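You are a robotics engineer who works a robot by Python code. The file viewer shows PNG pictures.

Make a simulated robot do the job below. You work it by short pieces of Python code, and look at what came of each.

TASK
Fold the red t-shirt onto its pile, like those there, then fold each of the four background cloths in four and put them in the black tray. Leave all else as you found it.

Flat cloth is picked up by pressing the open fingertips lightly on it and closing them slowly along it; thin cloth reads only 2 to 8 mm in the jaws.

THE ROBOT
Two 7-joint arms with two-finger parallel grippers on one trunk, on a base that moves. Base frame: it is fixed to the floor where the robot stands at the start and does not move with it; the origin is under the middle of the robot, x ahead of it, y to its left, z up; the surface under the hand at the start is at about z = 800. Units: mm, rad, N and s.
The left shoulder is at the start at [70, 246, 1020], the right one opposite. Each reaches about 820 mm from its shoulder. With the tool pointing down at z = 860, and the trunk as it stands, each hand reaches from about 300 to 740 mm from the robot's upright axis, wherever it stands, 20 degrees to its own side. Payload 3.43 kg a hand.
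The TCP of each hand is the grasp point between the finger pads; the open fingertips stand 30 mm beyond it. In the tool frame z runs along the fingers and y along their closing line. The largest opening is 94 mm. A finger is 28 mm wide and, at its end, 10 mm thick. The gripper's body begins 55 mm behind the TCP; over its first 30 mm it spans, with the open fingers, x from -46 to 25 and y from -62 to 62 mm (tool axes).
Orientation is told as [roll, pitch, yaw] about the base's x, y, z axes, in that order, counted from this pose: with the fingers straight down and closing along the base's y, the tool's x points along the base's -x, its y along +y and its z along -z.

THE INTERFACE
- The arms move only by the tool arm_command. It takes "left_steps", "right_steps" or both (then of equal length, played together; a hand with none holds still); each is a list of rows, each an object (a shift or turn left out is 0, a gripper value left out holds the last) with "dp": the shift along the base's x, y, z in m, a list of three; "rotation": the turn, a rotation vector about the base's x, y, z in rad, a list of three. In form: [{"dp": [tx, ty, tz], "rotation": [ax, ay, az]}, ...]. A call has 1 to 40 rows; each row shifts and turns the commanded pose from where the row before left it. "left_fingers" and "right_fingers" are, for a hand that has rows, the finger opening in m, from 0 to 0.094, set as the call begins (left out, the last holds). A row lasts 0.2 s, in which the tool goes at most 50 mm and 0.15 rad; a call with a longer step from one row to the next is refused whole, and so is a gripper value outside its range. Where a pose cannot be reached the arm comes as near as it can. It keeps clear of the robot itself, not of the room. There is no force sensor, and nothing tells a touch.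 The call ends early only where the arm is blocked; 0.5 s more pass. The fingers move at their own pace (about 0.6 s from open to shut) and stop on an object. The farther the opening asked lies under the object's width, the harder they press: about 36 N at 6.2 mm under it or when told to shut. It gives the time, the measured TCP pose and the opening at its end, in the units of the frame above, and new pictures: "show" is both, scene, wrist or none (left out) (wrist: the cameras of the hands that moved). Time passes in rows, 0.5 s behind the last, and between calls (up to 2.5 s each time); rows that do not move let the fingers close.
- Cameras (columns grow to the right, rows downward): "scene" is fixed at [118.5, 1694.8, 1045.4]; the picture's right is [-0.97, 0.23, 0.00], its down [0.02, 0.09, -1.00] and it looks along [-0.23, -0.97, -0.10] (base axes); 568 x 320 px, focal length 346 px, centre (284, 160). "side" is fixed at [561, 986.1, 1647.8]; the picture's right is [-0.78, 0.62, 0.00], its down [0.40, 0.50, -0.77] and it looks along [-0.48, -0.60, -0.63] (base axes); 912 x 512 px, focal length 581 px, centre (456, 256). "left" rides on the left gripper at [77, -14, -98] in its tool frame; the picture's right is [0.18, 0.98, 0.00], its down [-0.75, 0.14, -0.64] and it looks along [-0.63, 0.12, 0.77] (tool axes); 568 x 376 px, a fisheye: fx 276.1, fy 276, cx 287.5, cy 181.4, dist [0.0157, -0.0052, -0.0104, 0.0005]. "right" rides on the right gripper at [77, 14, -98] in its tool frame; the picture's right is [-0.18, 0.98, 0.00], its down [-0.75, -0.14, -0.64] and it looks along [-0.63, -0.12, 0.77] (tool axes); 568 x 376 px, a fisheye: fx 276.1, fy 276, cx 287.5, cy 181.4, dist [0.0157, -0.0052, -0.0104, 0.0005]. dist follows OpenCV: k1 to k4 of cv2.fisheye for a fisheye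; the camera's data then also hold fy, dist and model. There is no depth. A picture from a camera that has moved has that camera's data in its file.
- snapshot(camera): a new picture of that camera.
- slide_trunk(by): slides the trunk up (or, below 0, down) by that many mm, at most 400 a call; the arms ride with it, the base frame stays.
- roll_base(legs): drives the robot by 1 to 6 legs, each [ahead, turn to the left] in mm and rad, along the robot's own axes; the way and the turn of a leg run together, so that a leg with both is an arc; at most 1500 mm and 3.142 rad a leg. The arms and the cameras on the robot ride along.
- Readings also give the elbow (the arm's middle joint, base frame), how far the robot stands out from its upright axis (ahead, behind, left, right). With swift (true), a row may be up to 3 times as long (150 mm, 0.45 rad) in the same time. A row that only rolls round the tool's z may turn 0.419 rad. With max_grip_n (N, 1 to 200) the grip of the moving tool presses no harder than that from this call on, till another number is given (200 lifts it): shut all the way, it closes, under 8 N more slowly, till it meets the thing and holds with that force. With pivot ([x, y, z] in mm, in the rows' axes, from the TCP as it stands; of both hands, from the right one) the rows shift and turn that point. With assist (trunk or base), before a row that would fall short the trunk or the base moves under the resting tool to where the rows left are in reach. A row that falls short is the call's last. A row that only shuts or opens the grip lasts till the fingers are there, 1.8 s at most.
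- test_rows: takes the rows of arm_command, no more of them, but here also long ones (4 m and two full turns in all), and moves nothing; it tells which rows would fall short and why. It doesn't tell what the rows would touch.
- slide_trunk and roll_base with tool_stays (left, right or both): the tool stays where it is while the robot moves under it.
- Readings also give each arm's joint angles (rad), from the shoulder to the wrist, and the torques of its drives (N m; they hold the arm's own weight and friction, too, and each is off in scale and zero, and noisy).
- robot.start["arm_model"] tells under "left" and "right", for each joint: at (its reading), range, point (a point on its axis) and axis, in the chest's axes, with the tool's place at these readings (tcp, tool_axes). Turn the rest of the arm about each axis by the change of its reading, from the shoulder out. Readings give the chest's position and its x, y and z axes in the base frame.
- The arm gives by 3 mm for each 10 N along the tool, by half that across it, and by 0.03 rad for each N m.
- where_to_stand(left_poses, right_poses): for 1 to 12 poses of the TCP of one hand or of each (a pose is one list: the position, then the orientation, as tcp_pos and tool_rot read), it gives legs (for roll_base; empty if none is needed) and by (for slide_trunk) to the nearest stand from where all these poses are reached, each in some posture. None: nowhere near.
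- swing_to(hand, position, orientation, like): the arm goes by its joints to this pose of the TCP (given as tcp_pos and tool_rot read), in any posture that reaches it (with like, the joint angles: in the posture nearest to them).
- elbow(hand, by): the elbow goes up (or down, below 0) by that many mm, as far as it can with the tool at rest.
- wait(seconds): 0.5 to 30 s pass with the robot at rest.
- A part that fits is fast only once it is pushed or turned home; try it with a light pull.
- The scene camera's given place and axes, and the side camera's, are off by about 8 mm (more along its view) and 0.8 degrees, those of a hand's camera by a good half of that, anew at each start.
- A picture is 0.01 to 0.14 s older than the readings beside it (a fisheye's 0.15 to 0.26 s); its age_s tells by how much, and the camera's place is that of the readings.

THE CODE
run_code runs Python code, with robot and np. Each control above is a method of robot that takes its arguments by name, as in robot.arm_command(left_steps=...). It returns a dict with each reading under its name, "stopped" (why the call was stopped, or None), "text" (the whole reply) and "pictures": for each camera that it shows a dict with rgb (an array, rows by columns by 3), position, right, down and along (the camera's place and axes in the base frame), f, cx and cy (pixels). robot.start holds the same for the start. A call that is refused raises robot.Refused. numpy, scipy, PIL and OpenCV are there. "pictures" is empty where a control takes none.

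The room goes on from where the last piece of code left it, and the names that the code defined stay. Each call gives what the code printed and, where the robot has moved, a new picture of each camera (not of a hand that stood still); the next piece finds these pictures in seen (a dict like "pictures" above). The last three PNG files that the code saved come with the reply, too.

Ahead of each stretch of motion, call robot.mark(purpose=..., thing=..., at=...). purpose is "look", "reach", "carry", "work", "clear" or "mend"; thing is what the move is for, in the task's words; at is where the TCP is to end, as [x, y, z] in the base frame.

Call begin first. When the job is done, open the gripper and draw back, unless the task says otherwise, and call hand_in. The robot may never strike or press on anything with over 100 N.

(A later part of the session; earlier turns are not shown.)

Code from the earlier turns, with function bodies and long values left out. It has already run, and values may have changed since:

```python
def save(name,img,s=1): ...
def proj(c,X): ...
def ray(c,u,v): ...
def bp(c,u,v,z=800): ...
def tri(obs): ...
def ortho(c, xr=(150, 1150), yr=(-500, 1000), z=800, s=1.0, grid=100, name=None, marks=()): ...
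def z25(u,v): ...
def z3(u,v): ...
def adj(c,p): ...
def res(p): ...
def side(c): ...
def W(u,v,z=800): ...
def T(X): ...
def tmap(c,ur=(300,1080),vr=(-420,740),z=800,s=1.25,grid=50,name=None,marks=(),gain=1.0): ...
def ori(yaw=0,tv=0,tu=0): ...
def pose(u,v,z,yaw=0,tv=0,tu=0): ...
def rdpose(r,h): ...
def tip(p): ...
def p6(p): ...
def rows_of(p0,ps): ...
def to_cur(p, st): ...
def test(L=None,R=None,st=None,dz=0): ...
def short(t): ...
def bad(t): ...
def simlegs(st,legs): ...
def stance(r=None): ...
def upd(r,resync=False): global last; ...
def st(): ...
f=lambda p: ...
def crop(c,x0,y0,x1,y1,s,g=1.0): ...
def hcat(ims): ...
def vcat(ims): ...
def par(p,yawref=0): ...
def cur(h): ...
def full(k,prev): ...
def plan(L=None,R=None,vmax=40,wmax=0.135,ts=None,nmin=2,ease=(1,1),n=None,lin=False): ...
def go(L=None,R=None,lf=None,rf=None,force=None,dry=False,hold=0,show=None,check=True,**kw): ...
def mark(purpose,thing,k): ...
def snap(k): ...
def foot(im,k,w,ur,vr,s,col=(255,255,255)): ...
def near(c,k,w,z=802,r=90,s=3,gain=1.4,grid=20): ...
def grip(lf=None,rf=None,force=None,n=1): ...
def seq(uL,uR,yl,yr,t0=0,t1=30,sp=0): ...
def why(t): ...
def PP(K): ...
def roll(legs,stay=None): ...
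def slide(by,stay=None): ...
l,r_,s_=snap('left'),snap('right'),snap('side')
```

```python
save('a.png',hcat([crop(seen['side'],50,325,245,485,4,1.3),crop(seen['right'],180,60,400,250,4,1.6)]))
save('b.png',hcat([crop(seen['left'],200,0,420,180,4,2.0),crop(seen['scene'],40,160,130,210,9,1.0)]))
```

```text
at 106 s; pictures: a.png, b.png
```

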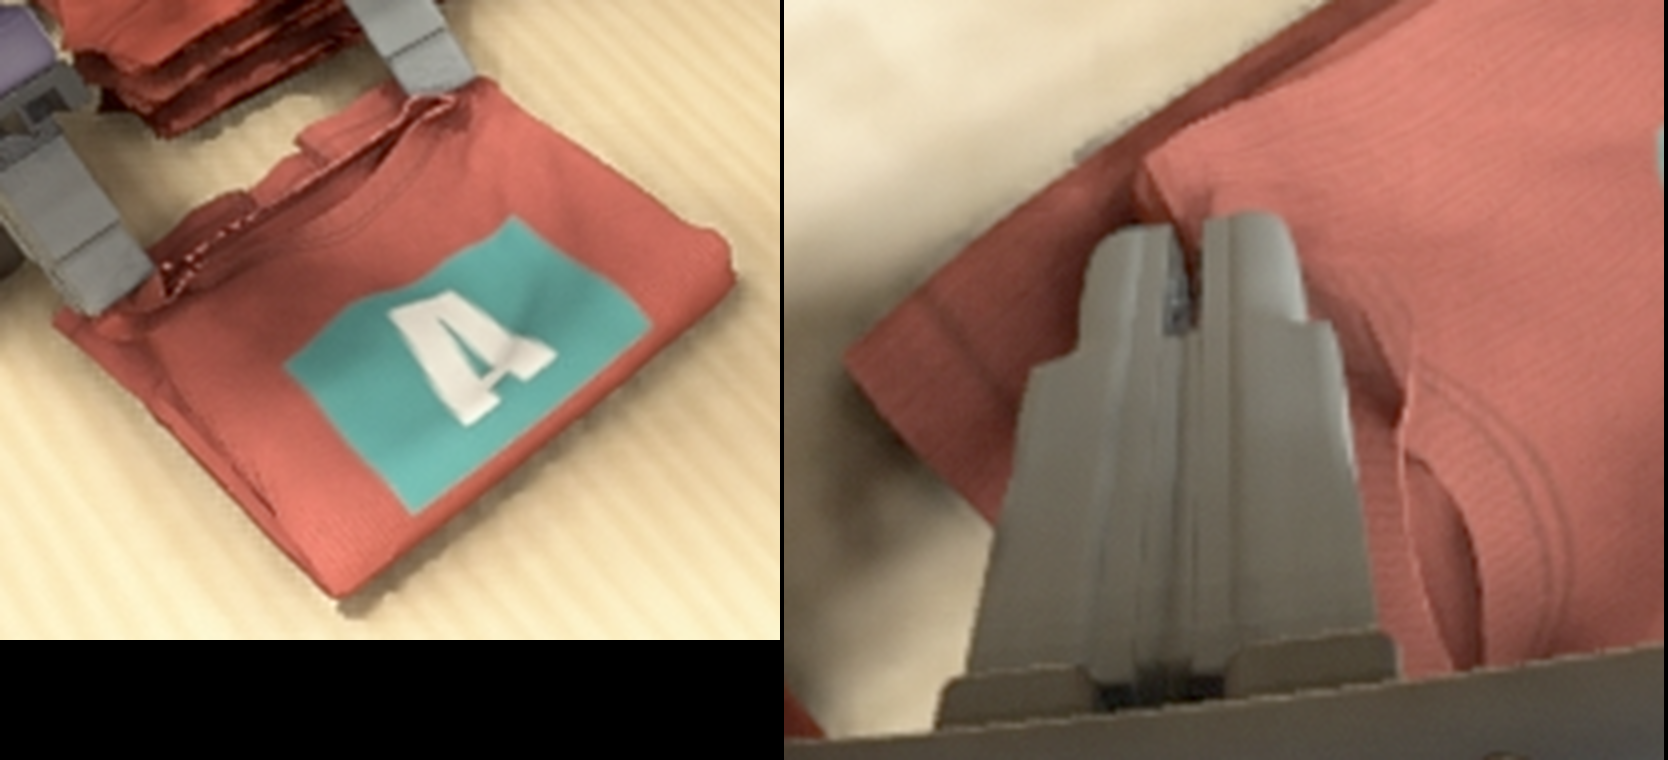

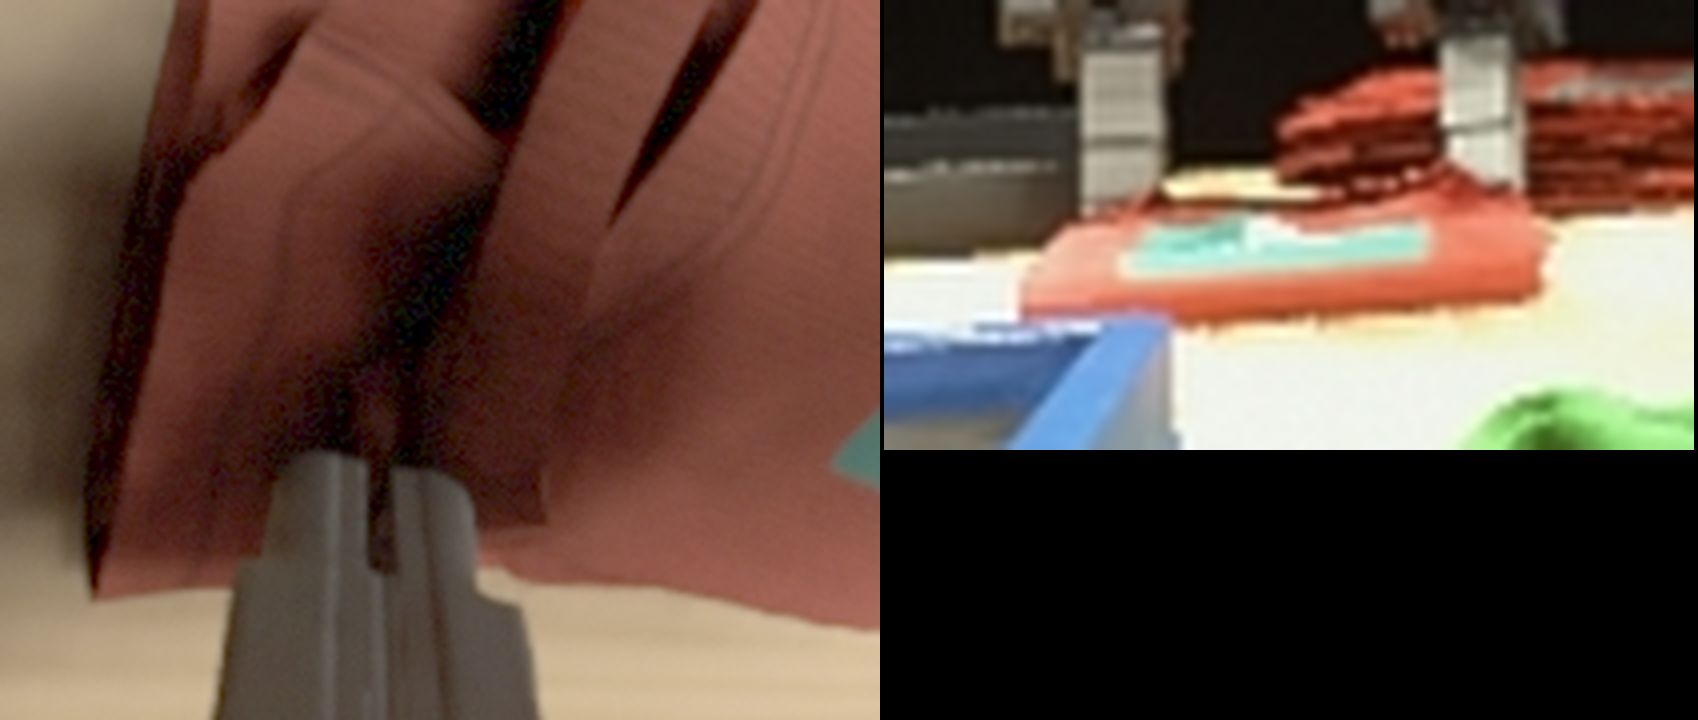

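```python
mark('reach','red t-shirt (shoulders and hem together)',(695,-50,806,3,0,6))
go([(695,-50,829,9,0,26),(695,-56,842,3,0,8)],[(546,-50,829,-11,0,26),(545,-60,842,-3,0,8)],lf=48,rf=48,vmax=14); st()
l,r_,s_=snap('left'),snap('right'),snap('side')
save('a.png',hcat([near(l,(695,-50,806,3),48,z=810,r=70,s=4,gain=1.8),near(r_,(545,-56,806,-3),48,z=810,r=70,s=4),crop(s_,50,325,245,485,3.5,1.3)]))
```

```text
left tip [696.5 -58.4 844.4] cmd [695. -56. 842.] rot err 0.009 grip 48.0 q [ 1.73  0.01  0.87  1.4   1.58  1.25 -1.8 ]
right tip [544.4 -60.9 843.6] cmd [545. -60. 842.] rot err 0.017 grip 47.9 q [ 1.34  0.68  1.25  2.13 -1.53 -1.37  1.54]
stance [264.35 130.9   -0.43] chest z 1229.3 stopped None t 107.2
at 107 s; pictures: scene, right, left, side, a.png
```

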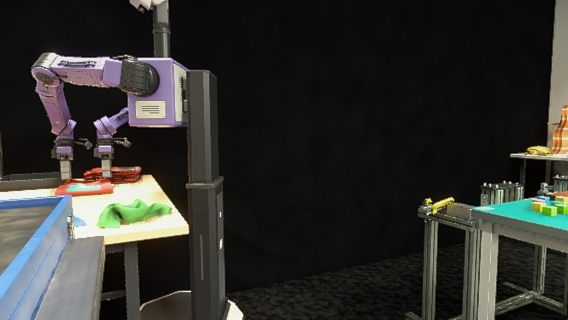

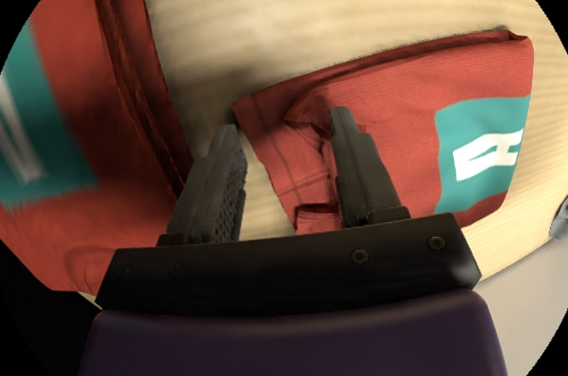

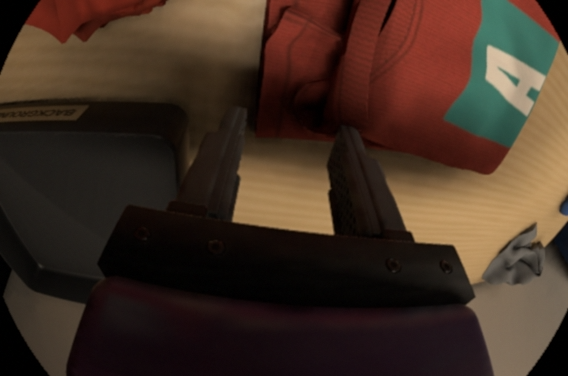

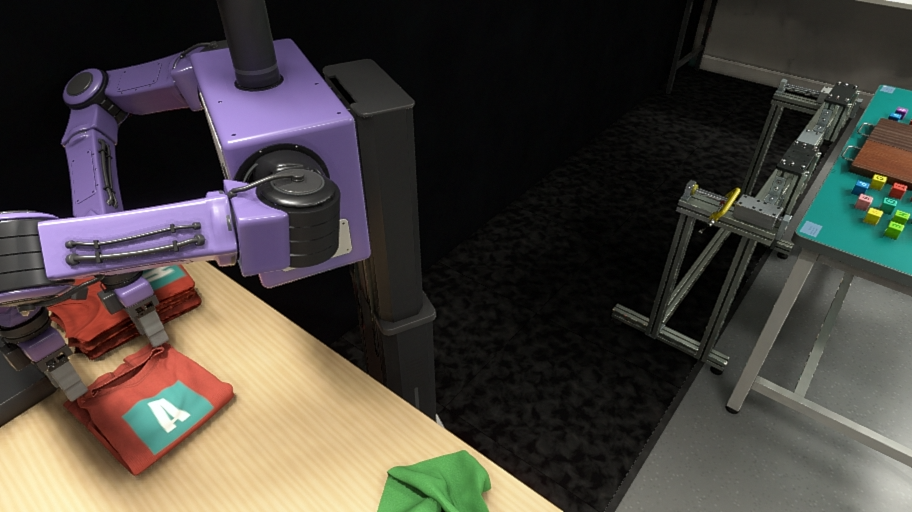

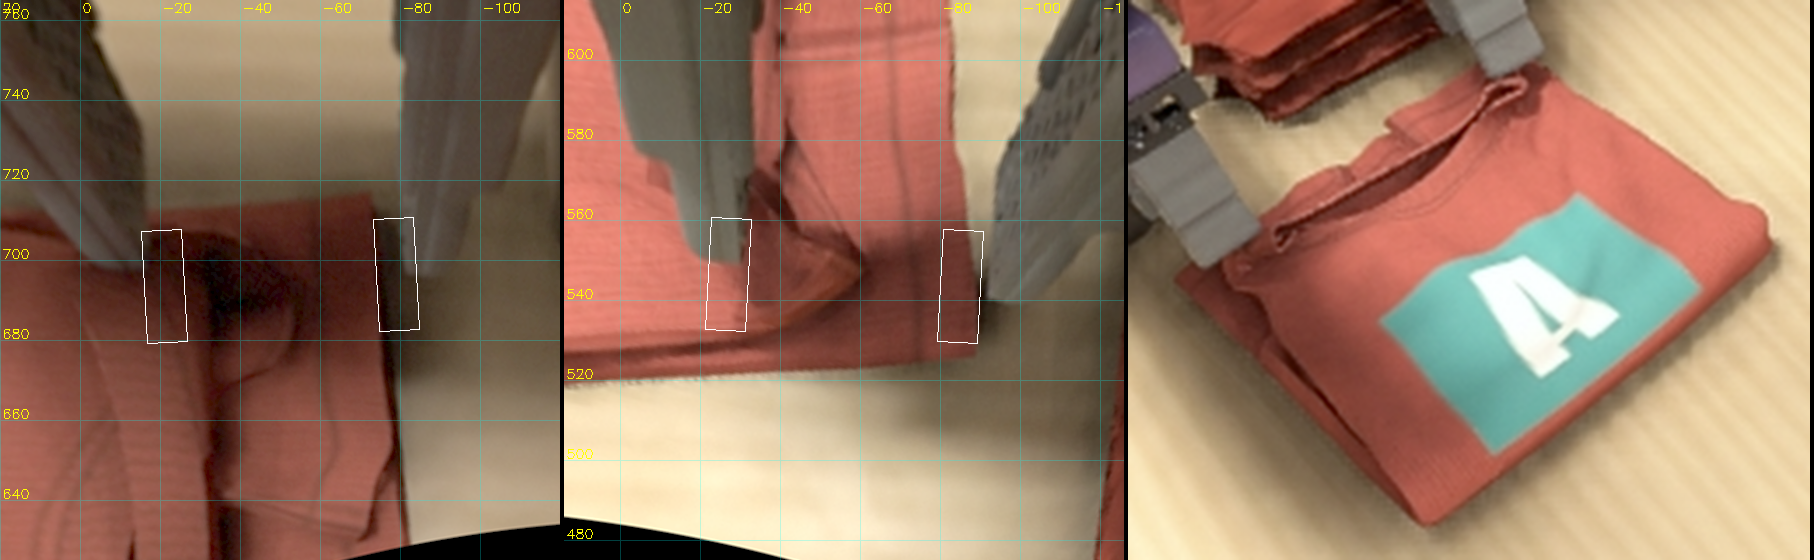

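```python
save('a.png',hcat([crop(l,270,0,430,170,5,2.0),crop(r_,260,70,400,240,5,1.5)]))
save('b.png',crop(s_,60,335,190,425,10,1.3))
```

```text
at 107 s; pictures: a.png, b.png
```

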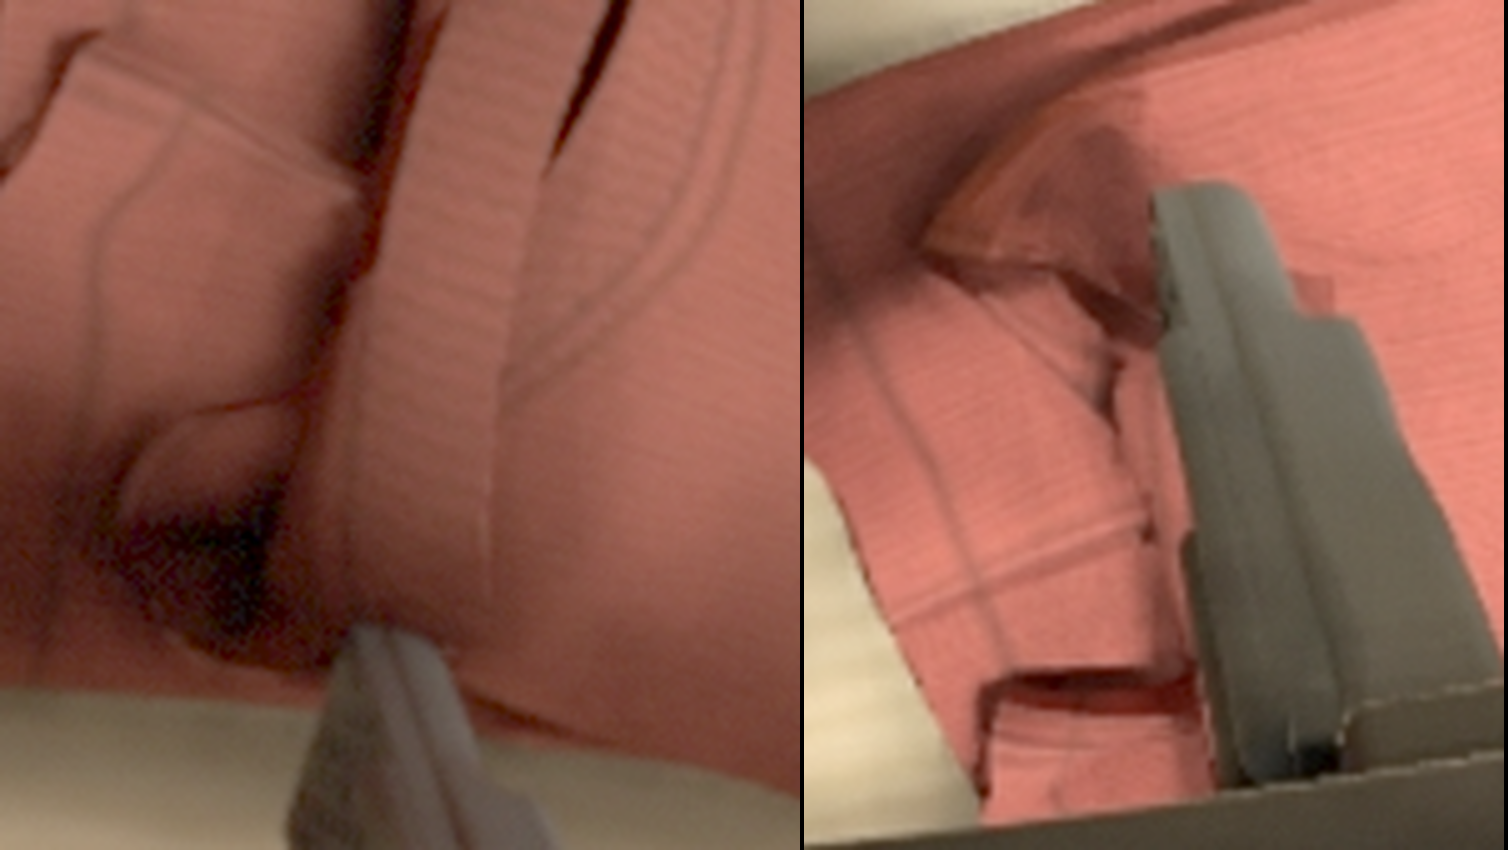

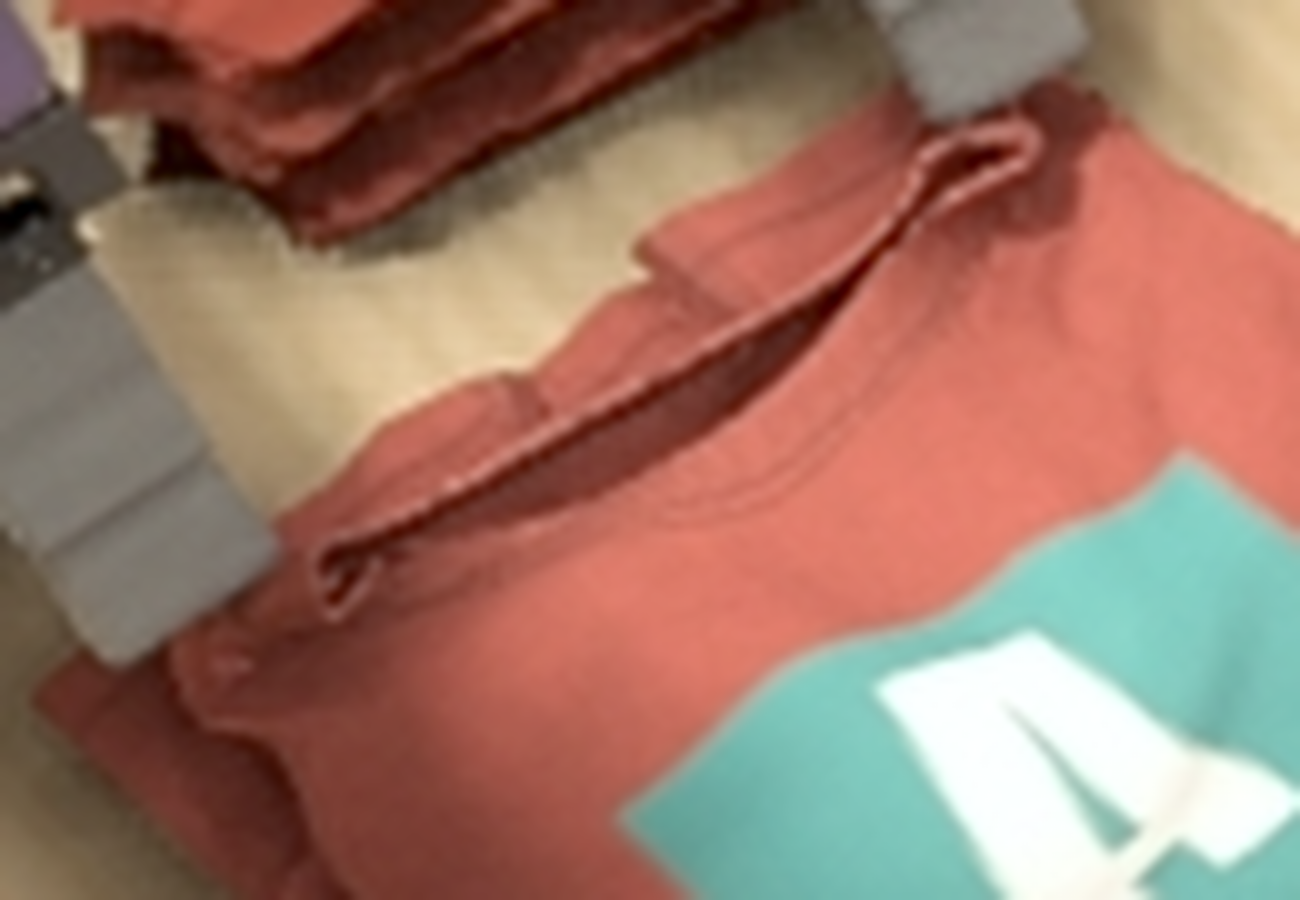

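```python
def cz(x0,y0,s,u,v): return (x0+(u+.5)/s-.5,y0+(v+.5)/s-.5)
def tr(*o):
    X,e=tri([(c,*uv) for c,uv in o]); return T(X).round(1),np.round(e,1)
print('far tip',tr((s_,cz(60,335,10,325,600)),(l,cz(270,0,5,492,605))))
print('near tip',tr((s_,cz(60,335,10,1035,135)),(r_,cz(260,70,5,1333-804,275))))
print('print far corner',tr((s_,cz(60,335,10,620,820)),(l,(444,115))))
print('print near corner',tr((s_,cz(60,335,10,1187,452)),(r_,(435,110))))
print('near shoulder',T(bp(r_,*cz(260,70,5,920-804,245),815)))
```

```text
far tip (array([677.2, -16.7, 841.5]), array([0.1, 0.1]))
near tip (array([548.2, -17.2, 842.6]), array([0.5, 0.5]))
print far corner (array([666.3,  49.8, 826.2]), array([0.3, 0.3]))
print near corner (array([565.4,  46.5, 818.8]), array([1.1, 1.1]))
near shoulder [545.08 -61.05 815.  ]
at 107 s; pictures: none, as the robot has not moved
```

```python
go([(690,-42,851,2,0,8),(687,-24,847,2,0,8),(687,-22,826,2,0,8),(690,-42,820,2,0,9),(694,-46,803,2,0,9)],
   [(545,-44,852,-3,0,8),(547,-24,848,-3,0,8),(547,-22,826,-3,0,8),(546,-46,820,-3,0,9),(544,-53,803.5,-3,0,9)],vmax=15); st()
l,r_,s_=snap('left'),snap('right'),snap('side')
save('a.png',hcat([crop(l,200,20,400,200,3,2.0),crop(r_,200,50,400,230,3,1.5),crop(s_,50,325,245,485,3.3,1.3)]))
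```

```text
left tip [694.8 -47.3 809.2] cmd [694. -46. 803.] rot err 0.011 grip 47.9 q [ 1.65 -0.    0.83  1.35  1.56  1.21 -1.81]
right tip [544.2 -52.2 809.2] cmd [544.  -53.  803.5] rot err 0.021 grip 47.6 q [ 1.27  0.64  1.22  2.06 -1.63 -1.3   1.52]
stance [264.25 130.92  -0.43] chest z 1228.9 stopped None t 109.6
at 110 s; pictures: scene, right, left, side, a.png
```

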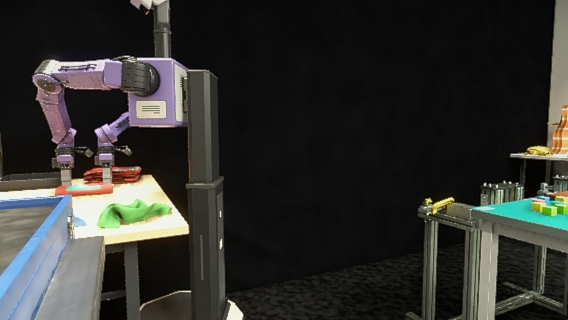

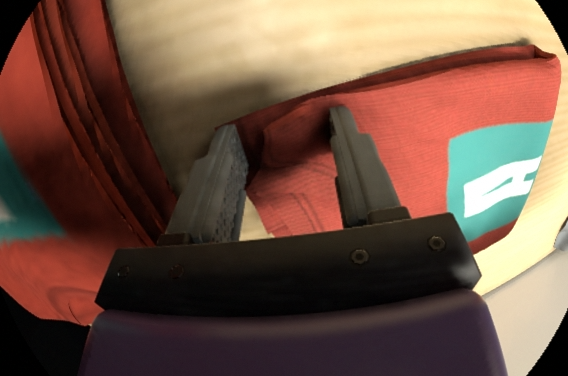

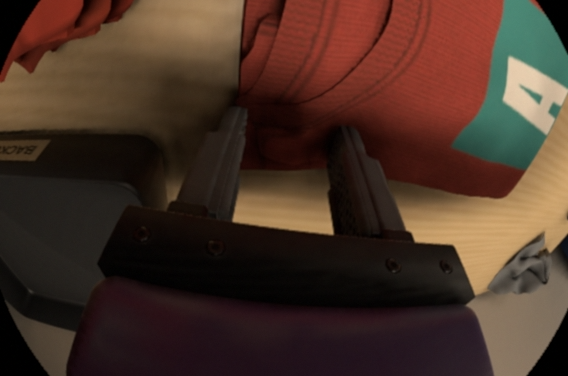

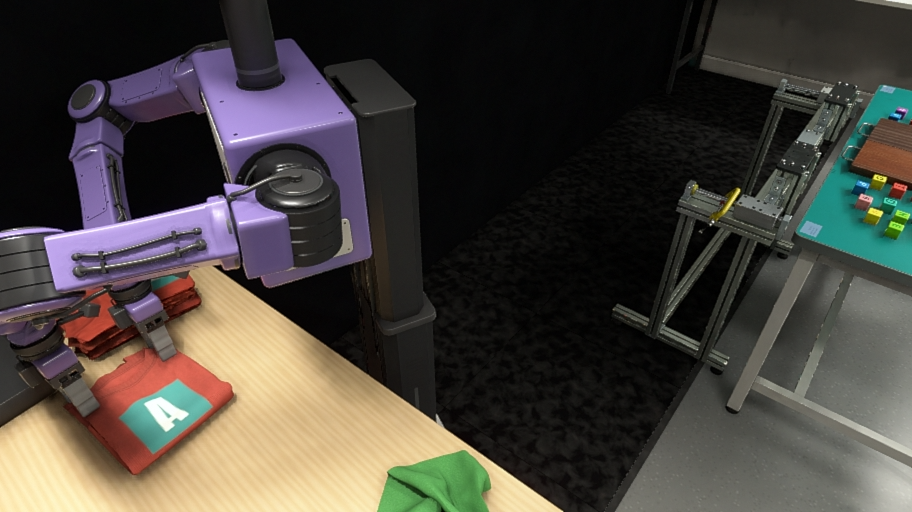

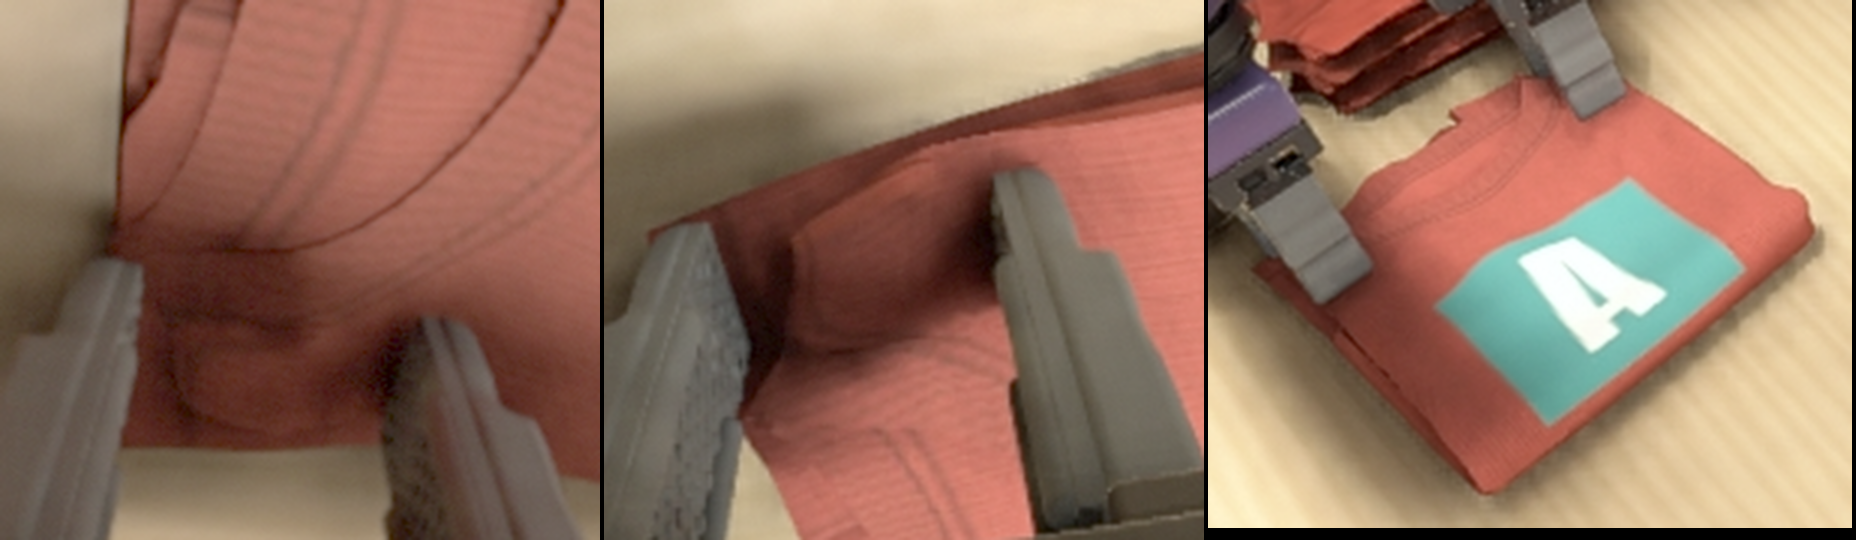

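```python
grip(0,0,35); st()
l,r_,s_=snap('left'),snap('right'),snap('side')
save('a.png',hcat([crop(l,200,20,400,200,3,2.0),crop(r_,200,50,400,230,3,1.5),crop(s_,50,325,245,485,3.3,1.3)]))
```

```text
left tip [695.2 -47.8 807.8] cmd [694. -46. 803.] rot err 0.008 grip 2.5 q [ 1.65 -0.    0.83  1.35  1.55  1.21 -1.81]
right tip [545.7 -54.1 807.6] cmd [544.  -53.  803.5] rot err 0.018 grip 8.3 q [ 1.26  0.65  1.24  2.06 -1.63 -1.3   1.5 ]
stance [264.25 130.92  -0.43] chest z 1228.1 stopped None t 111.9
at 112 s; pictures: scene, right, left, side, a.png
```

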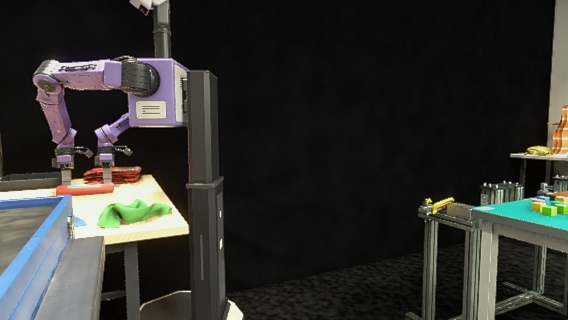

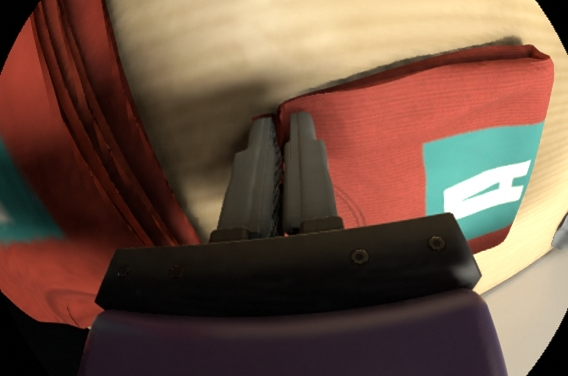

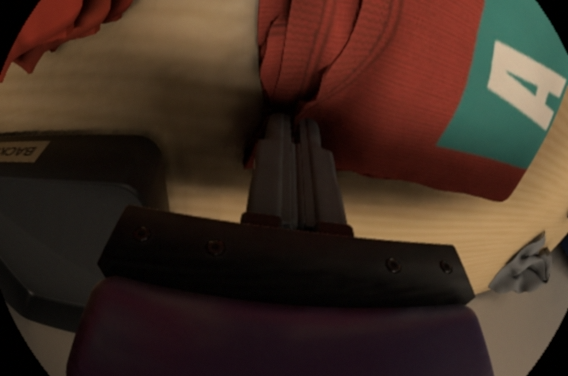

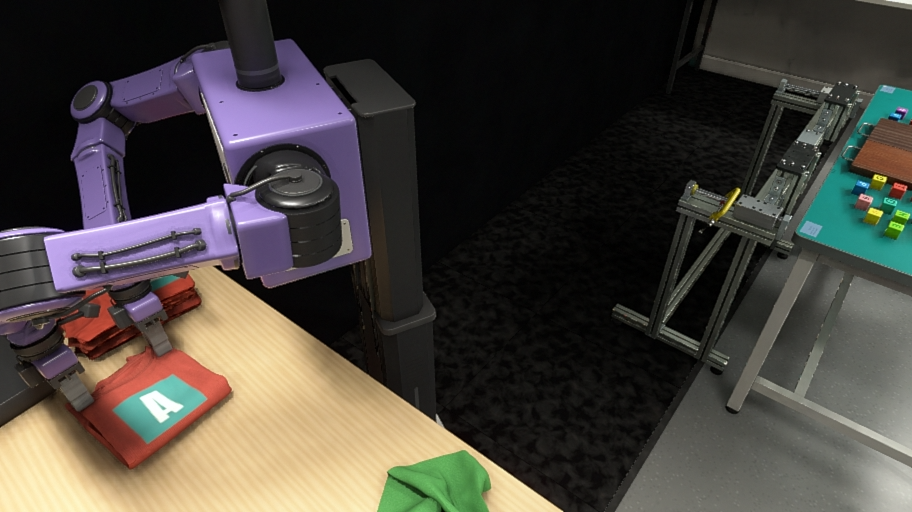

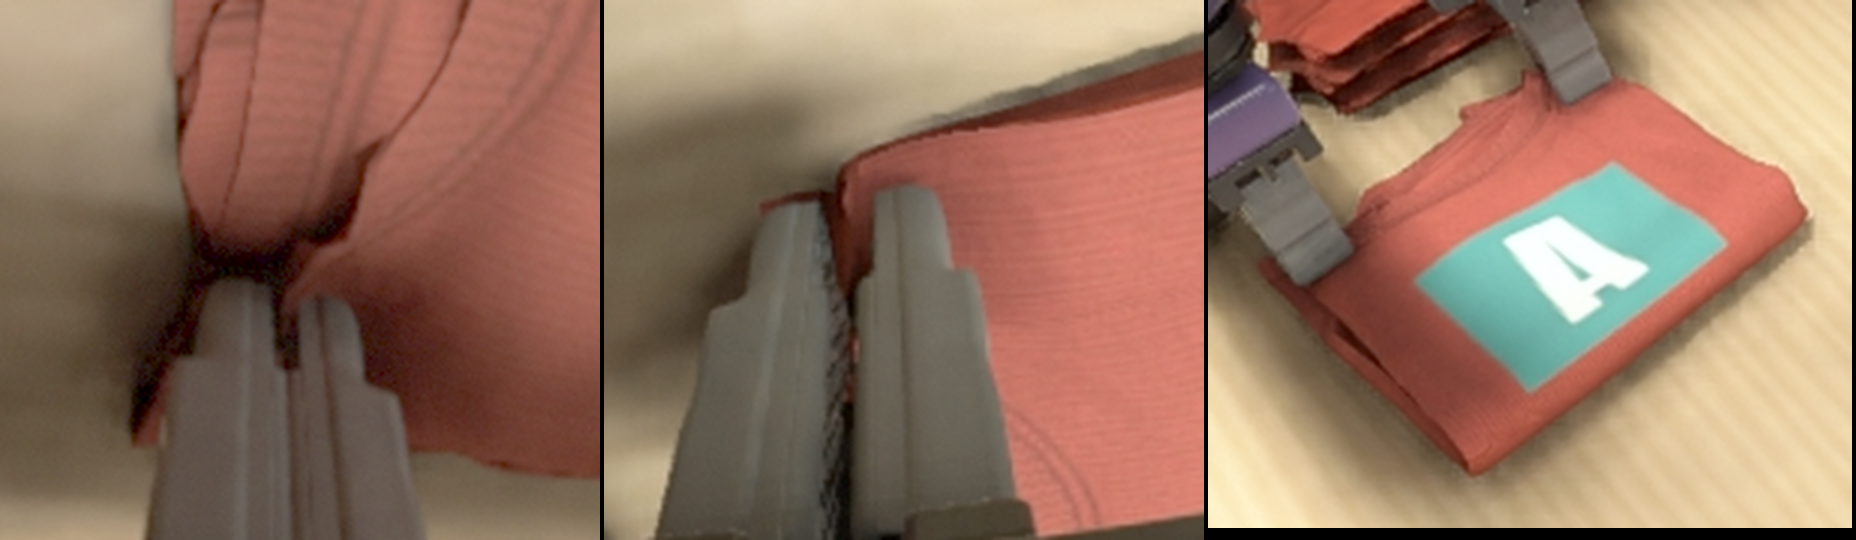

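```python
save('a.png',hcat([tmap(l,ur=(630,750),vr=(-110,30),s=5,z=806,gain=2.0,grid=10),tmap(s_,ur=(500,750),vr=(-110,170),s=2.4,z=810,grid=20)]))
```

```text
at 112 s; pictures: a.png
```

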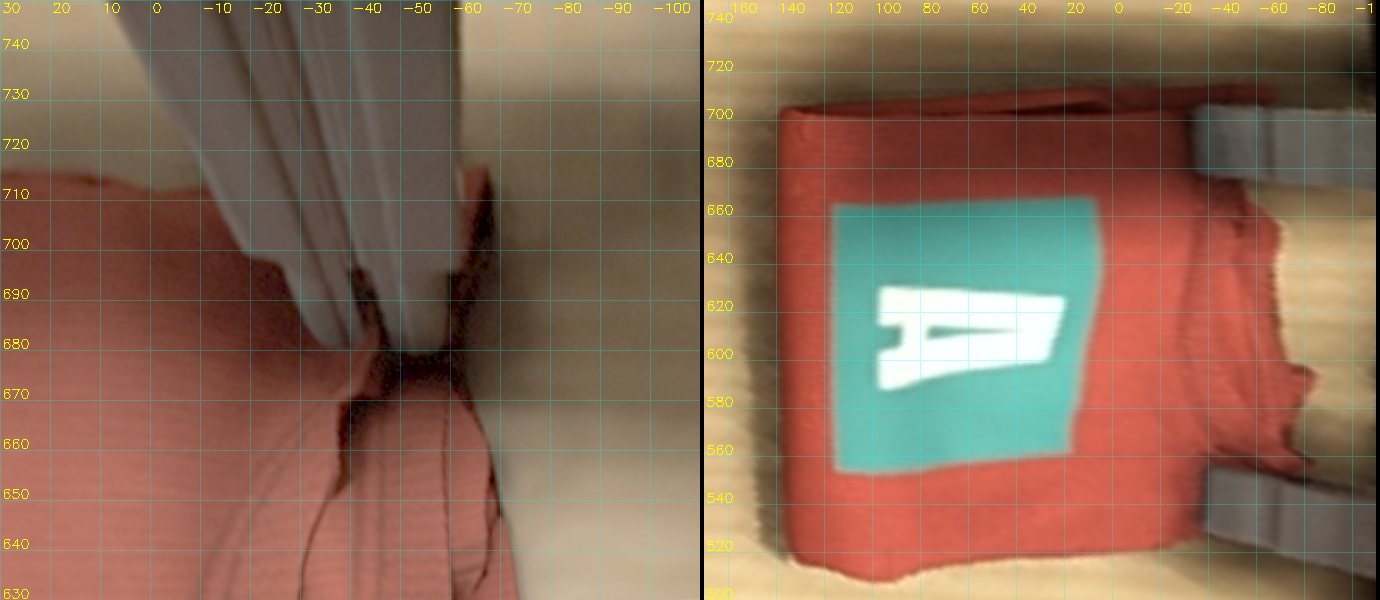

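```python
mark('mend','red t-shirt (take the far hem corner too)',(697,-33,805,2,0,11))
go([(695,-44,818,2,0,10)],None,vmax=10)
go([(696,-36,821,2,0,11),(697,-32,818,2,0,11),(697,-31,803,2,0,11)],None,lf=38,vmax=9); st()
l=snap('left')
grip(0,None,35); st()
l2=snap('left')
save('a.png',hcat([crop(l,200,20,400,200,4,2.0),crop(l2,200,20,400,200,4,2.0)]))
```

```text
left tip [698.6 -33.3 809.9] cmd [697. -31. 803.] rot err 0.013 grip 37.4 q [ 1.66  0.01  0.82  1.38  1.54  1.23 -1.81]
right tip [545.6 -54.1 807.7] cmd [544.  -53.  803.5] rot err 0.018 grip 8.3 q [ 1.26  0.65  1.24  2.06 -1.63 -1.3   1.5 ]
stance [264.35 130.9   -0.43] chest z 1227.6 stopped None t 114.1
left tip [697.8 -32.3 808.2] cmd [697. -31. 803.] rot err 0.011 grip 4.3 q [ 1.66  0.01  0.82  1.38  1.54  1.23 -1.8 ]
right tip [545.7 -54.1 807.6] cmd [544.  -53.  803.5] rot err 0.018 grip 8.3 q [ 1.26  0.65  1.24  2.06 -1.63 -1.3   1.5 ]
stance [264.25 130.92  -0.43] chest z 1227.4 stopped None t 115.6
at 116 s; pictures: scene, left, side, a.png
```

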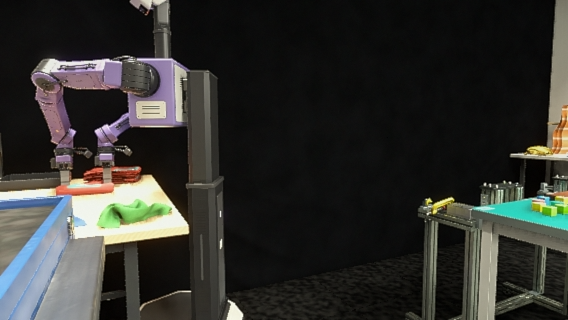

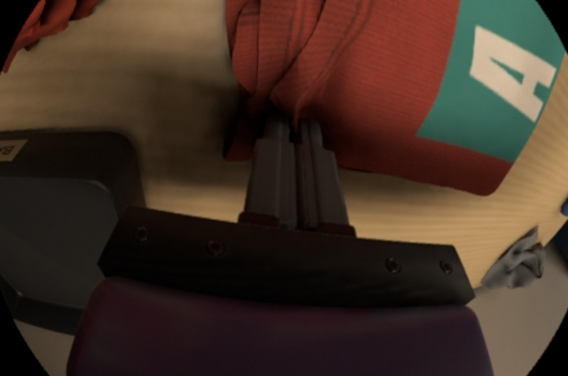

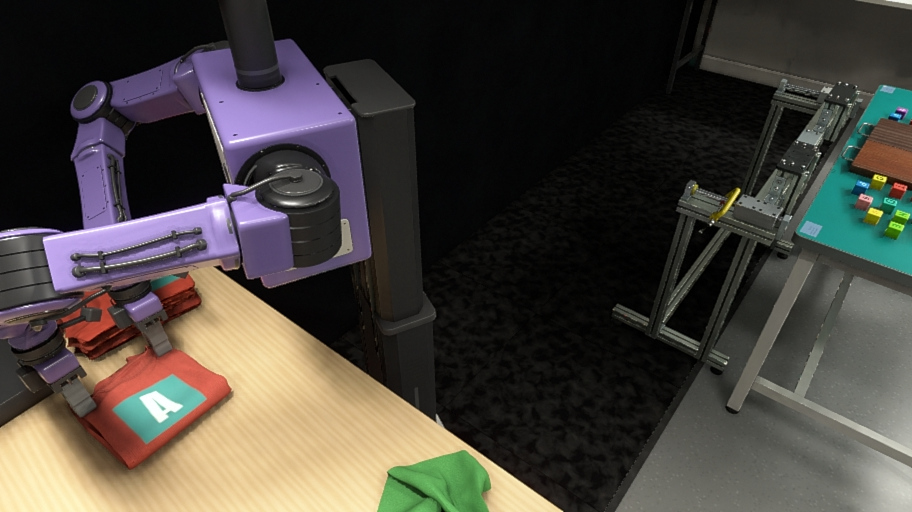

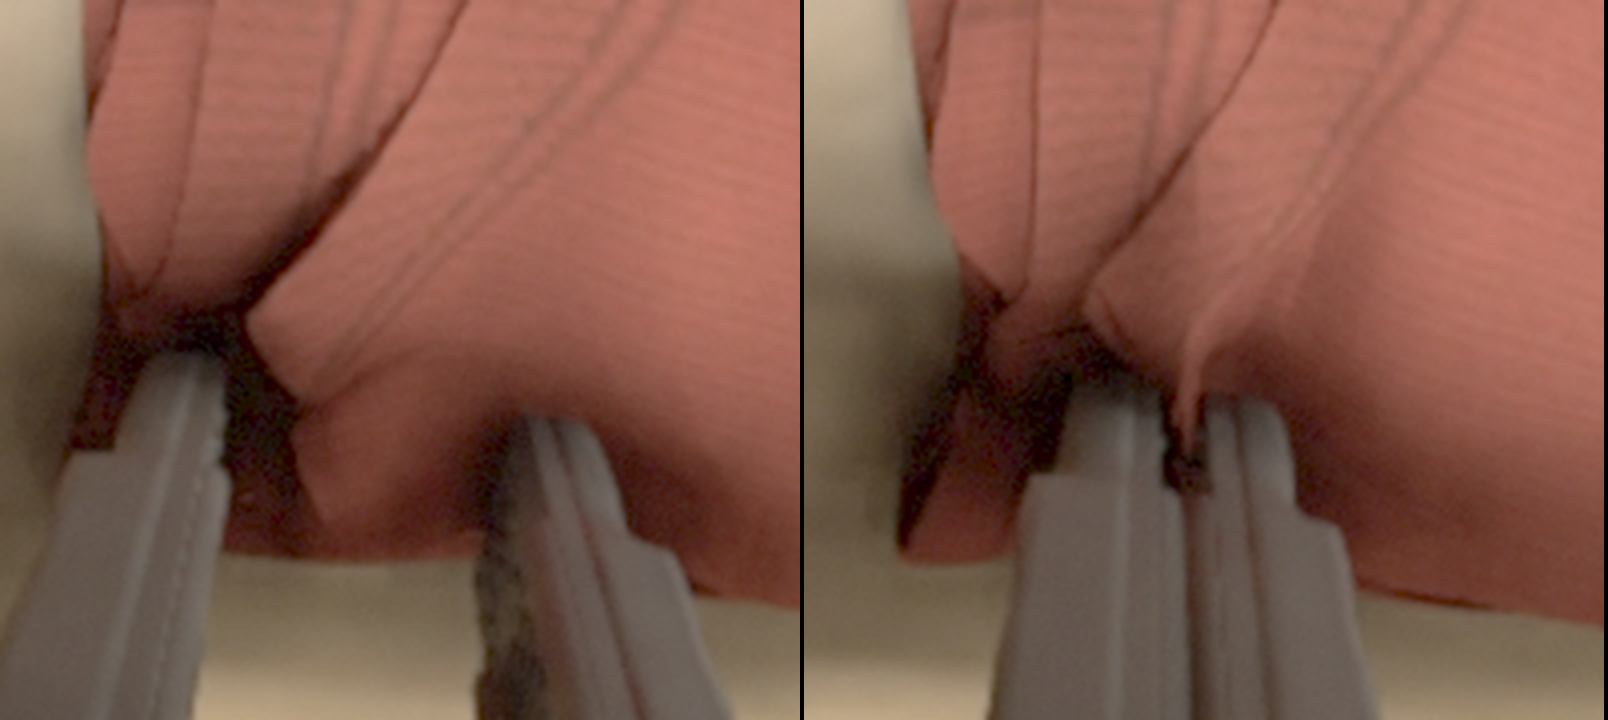

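```python
go([(697,-34,819,2,0,15)],None,vmax=10)
go([(698,-38,822,2,0,22),(698,-38,806.3,2,0,22)],None,lf=30,vmax=9); st()
l=snap('left')
go([(698,-25,806,2,0,22)],None,vmax=6)
l1=snap('left')
go([(698,-25,803,2,0,22)],None,lf=0,force=35,vmax=6,nmin=1,hold=3); st()
l2=snap('left')
save('a.png',hcat([crop(x,200,20,380,200,3,2.0) for x in(l,l1,l2)]))
```

```text
left tip [699.6 -41.4 812.8] cmd [698.  -38.  806.3] rot err 0.012 grip 29.5 q [ 1.61 -0.17  0.77  1.11  1.6   1.5  -2.02]
right tip [545.6 -53.9 807.6] cmd [544.  -53.  803.5] rot err 0.018 grip 8.3 q [ 1.26  0.65  1.24  2.06 -1.63 -1.3   1.5 ]
stance [264.35 130.9   -0.43] chest z 1227.3 stopped None t 118.1
left tip [700.2 -28.5 809.9] cmd [698. -25. 803.] rot err 0.008 grip 6.2 q [ 1.62 -0.14  0.76  1.16  1.59  1.48 -1.99]
right tip [545.7 -53.9 807.6] cmd [544.  -53.  803.5] rot err 0.018 grip 8.3 q [ 1.26  0.65  1.24  2.06 -1.63 -1.3   1.5 ]
stance [264.25 130.92  -0.43] chest z 1228.3 stopped None t 119.8
at 120 s; pictures: scene, left, side, a.png
```

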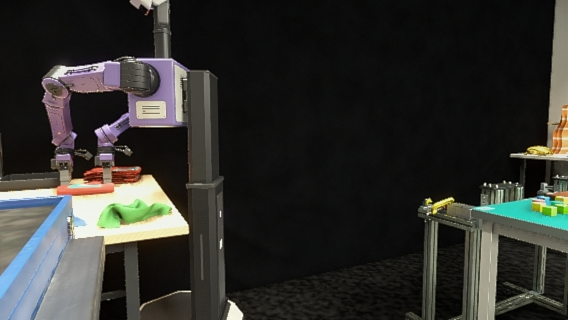

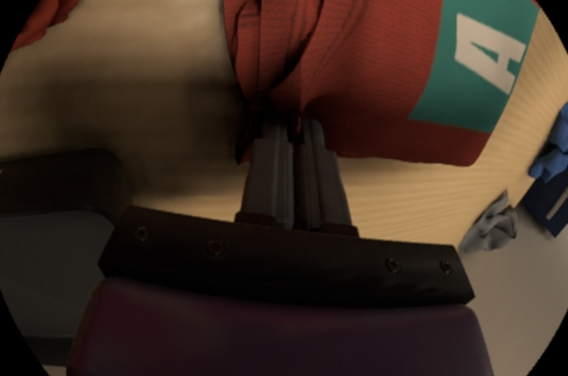

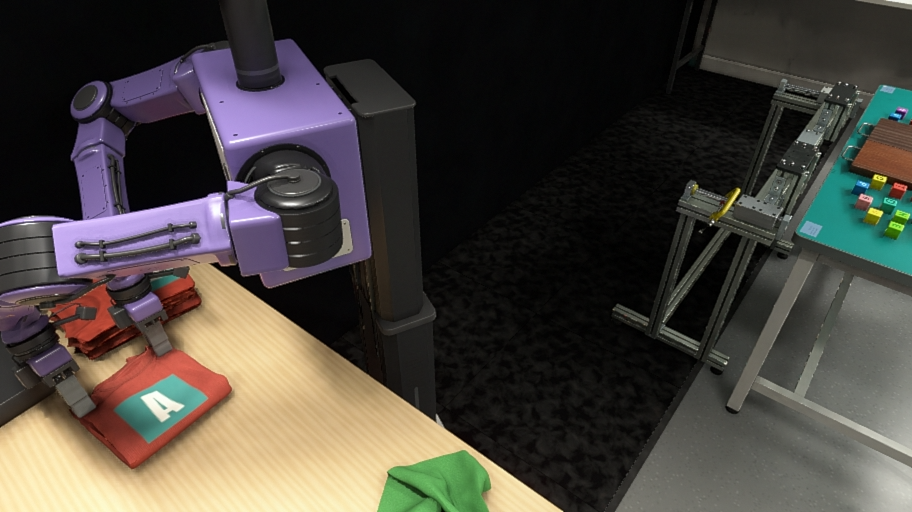

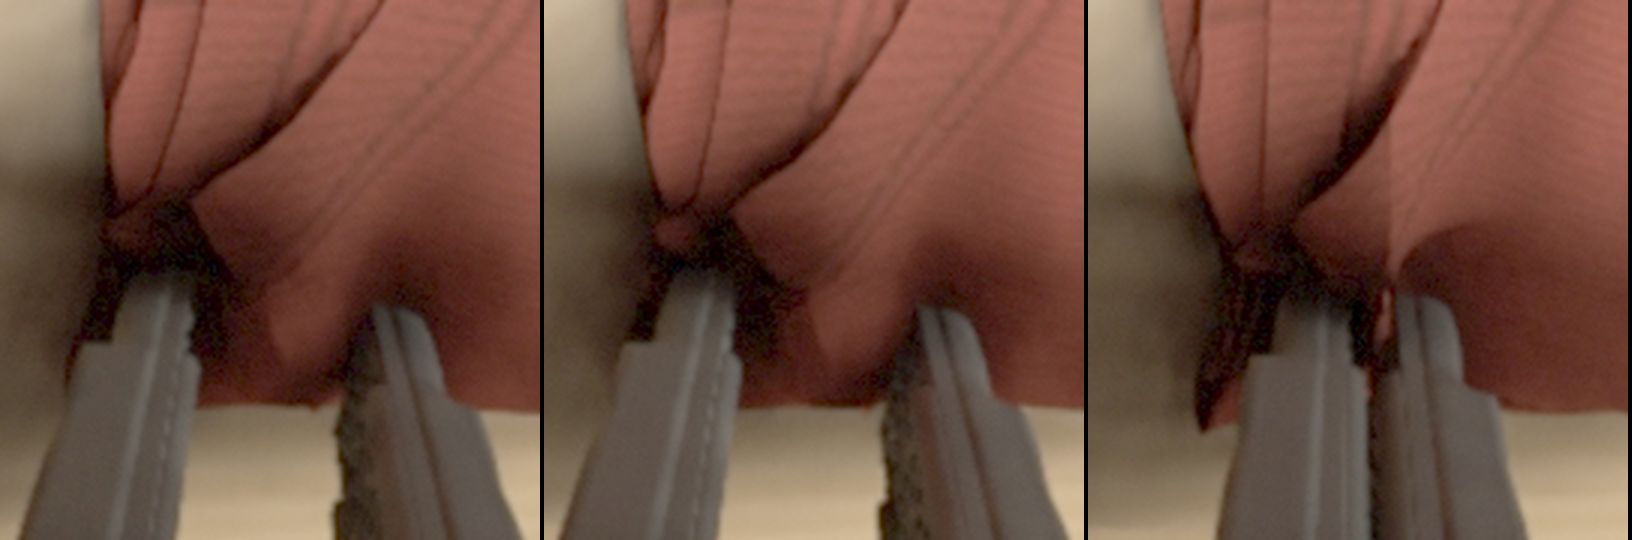

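```python
mark('carry','red t-shirt (onto its pile)',(610,-140,885,84))
go([(698,-24,840,2,0,14)],[(544,-49,840,-3,0,9)],vmax=13); st()
l,r_,s_=snap('left'),snap('right'),snap('side')
save('a.png',hcat([crop(l,180,20,400,220,3,2.0),crop(r_,180,50,400,230,3,1.5),crop(s_,50,325,245,485,3.3,1.3)]))
```

```text
left tip [700.3 -25.3 842.5] cmd [698. -24. 840.] rot err 0.010 grip 4.7 q [ 1.75  0.    0.82  1.42  1.6   1.32 -1.86]
right tip [543.7 -51.  841. ] cmd [544. -49. 840.] rot err 0.012 grip 7.8 q [ 1.32  0.66  1.27  2.13 -1.54 -1.37  1.55]
stance [264.35 130.9   -0.43] chest z 1227.9 stopped None t 121.1
at 121 s; pictures: scene, right, left, side, a.png
```

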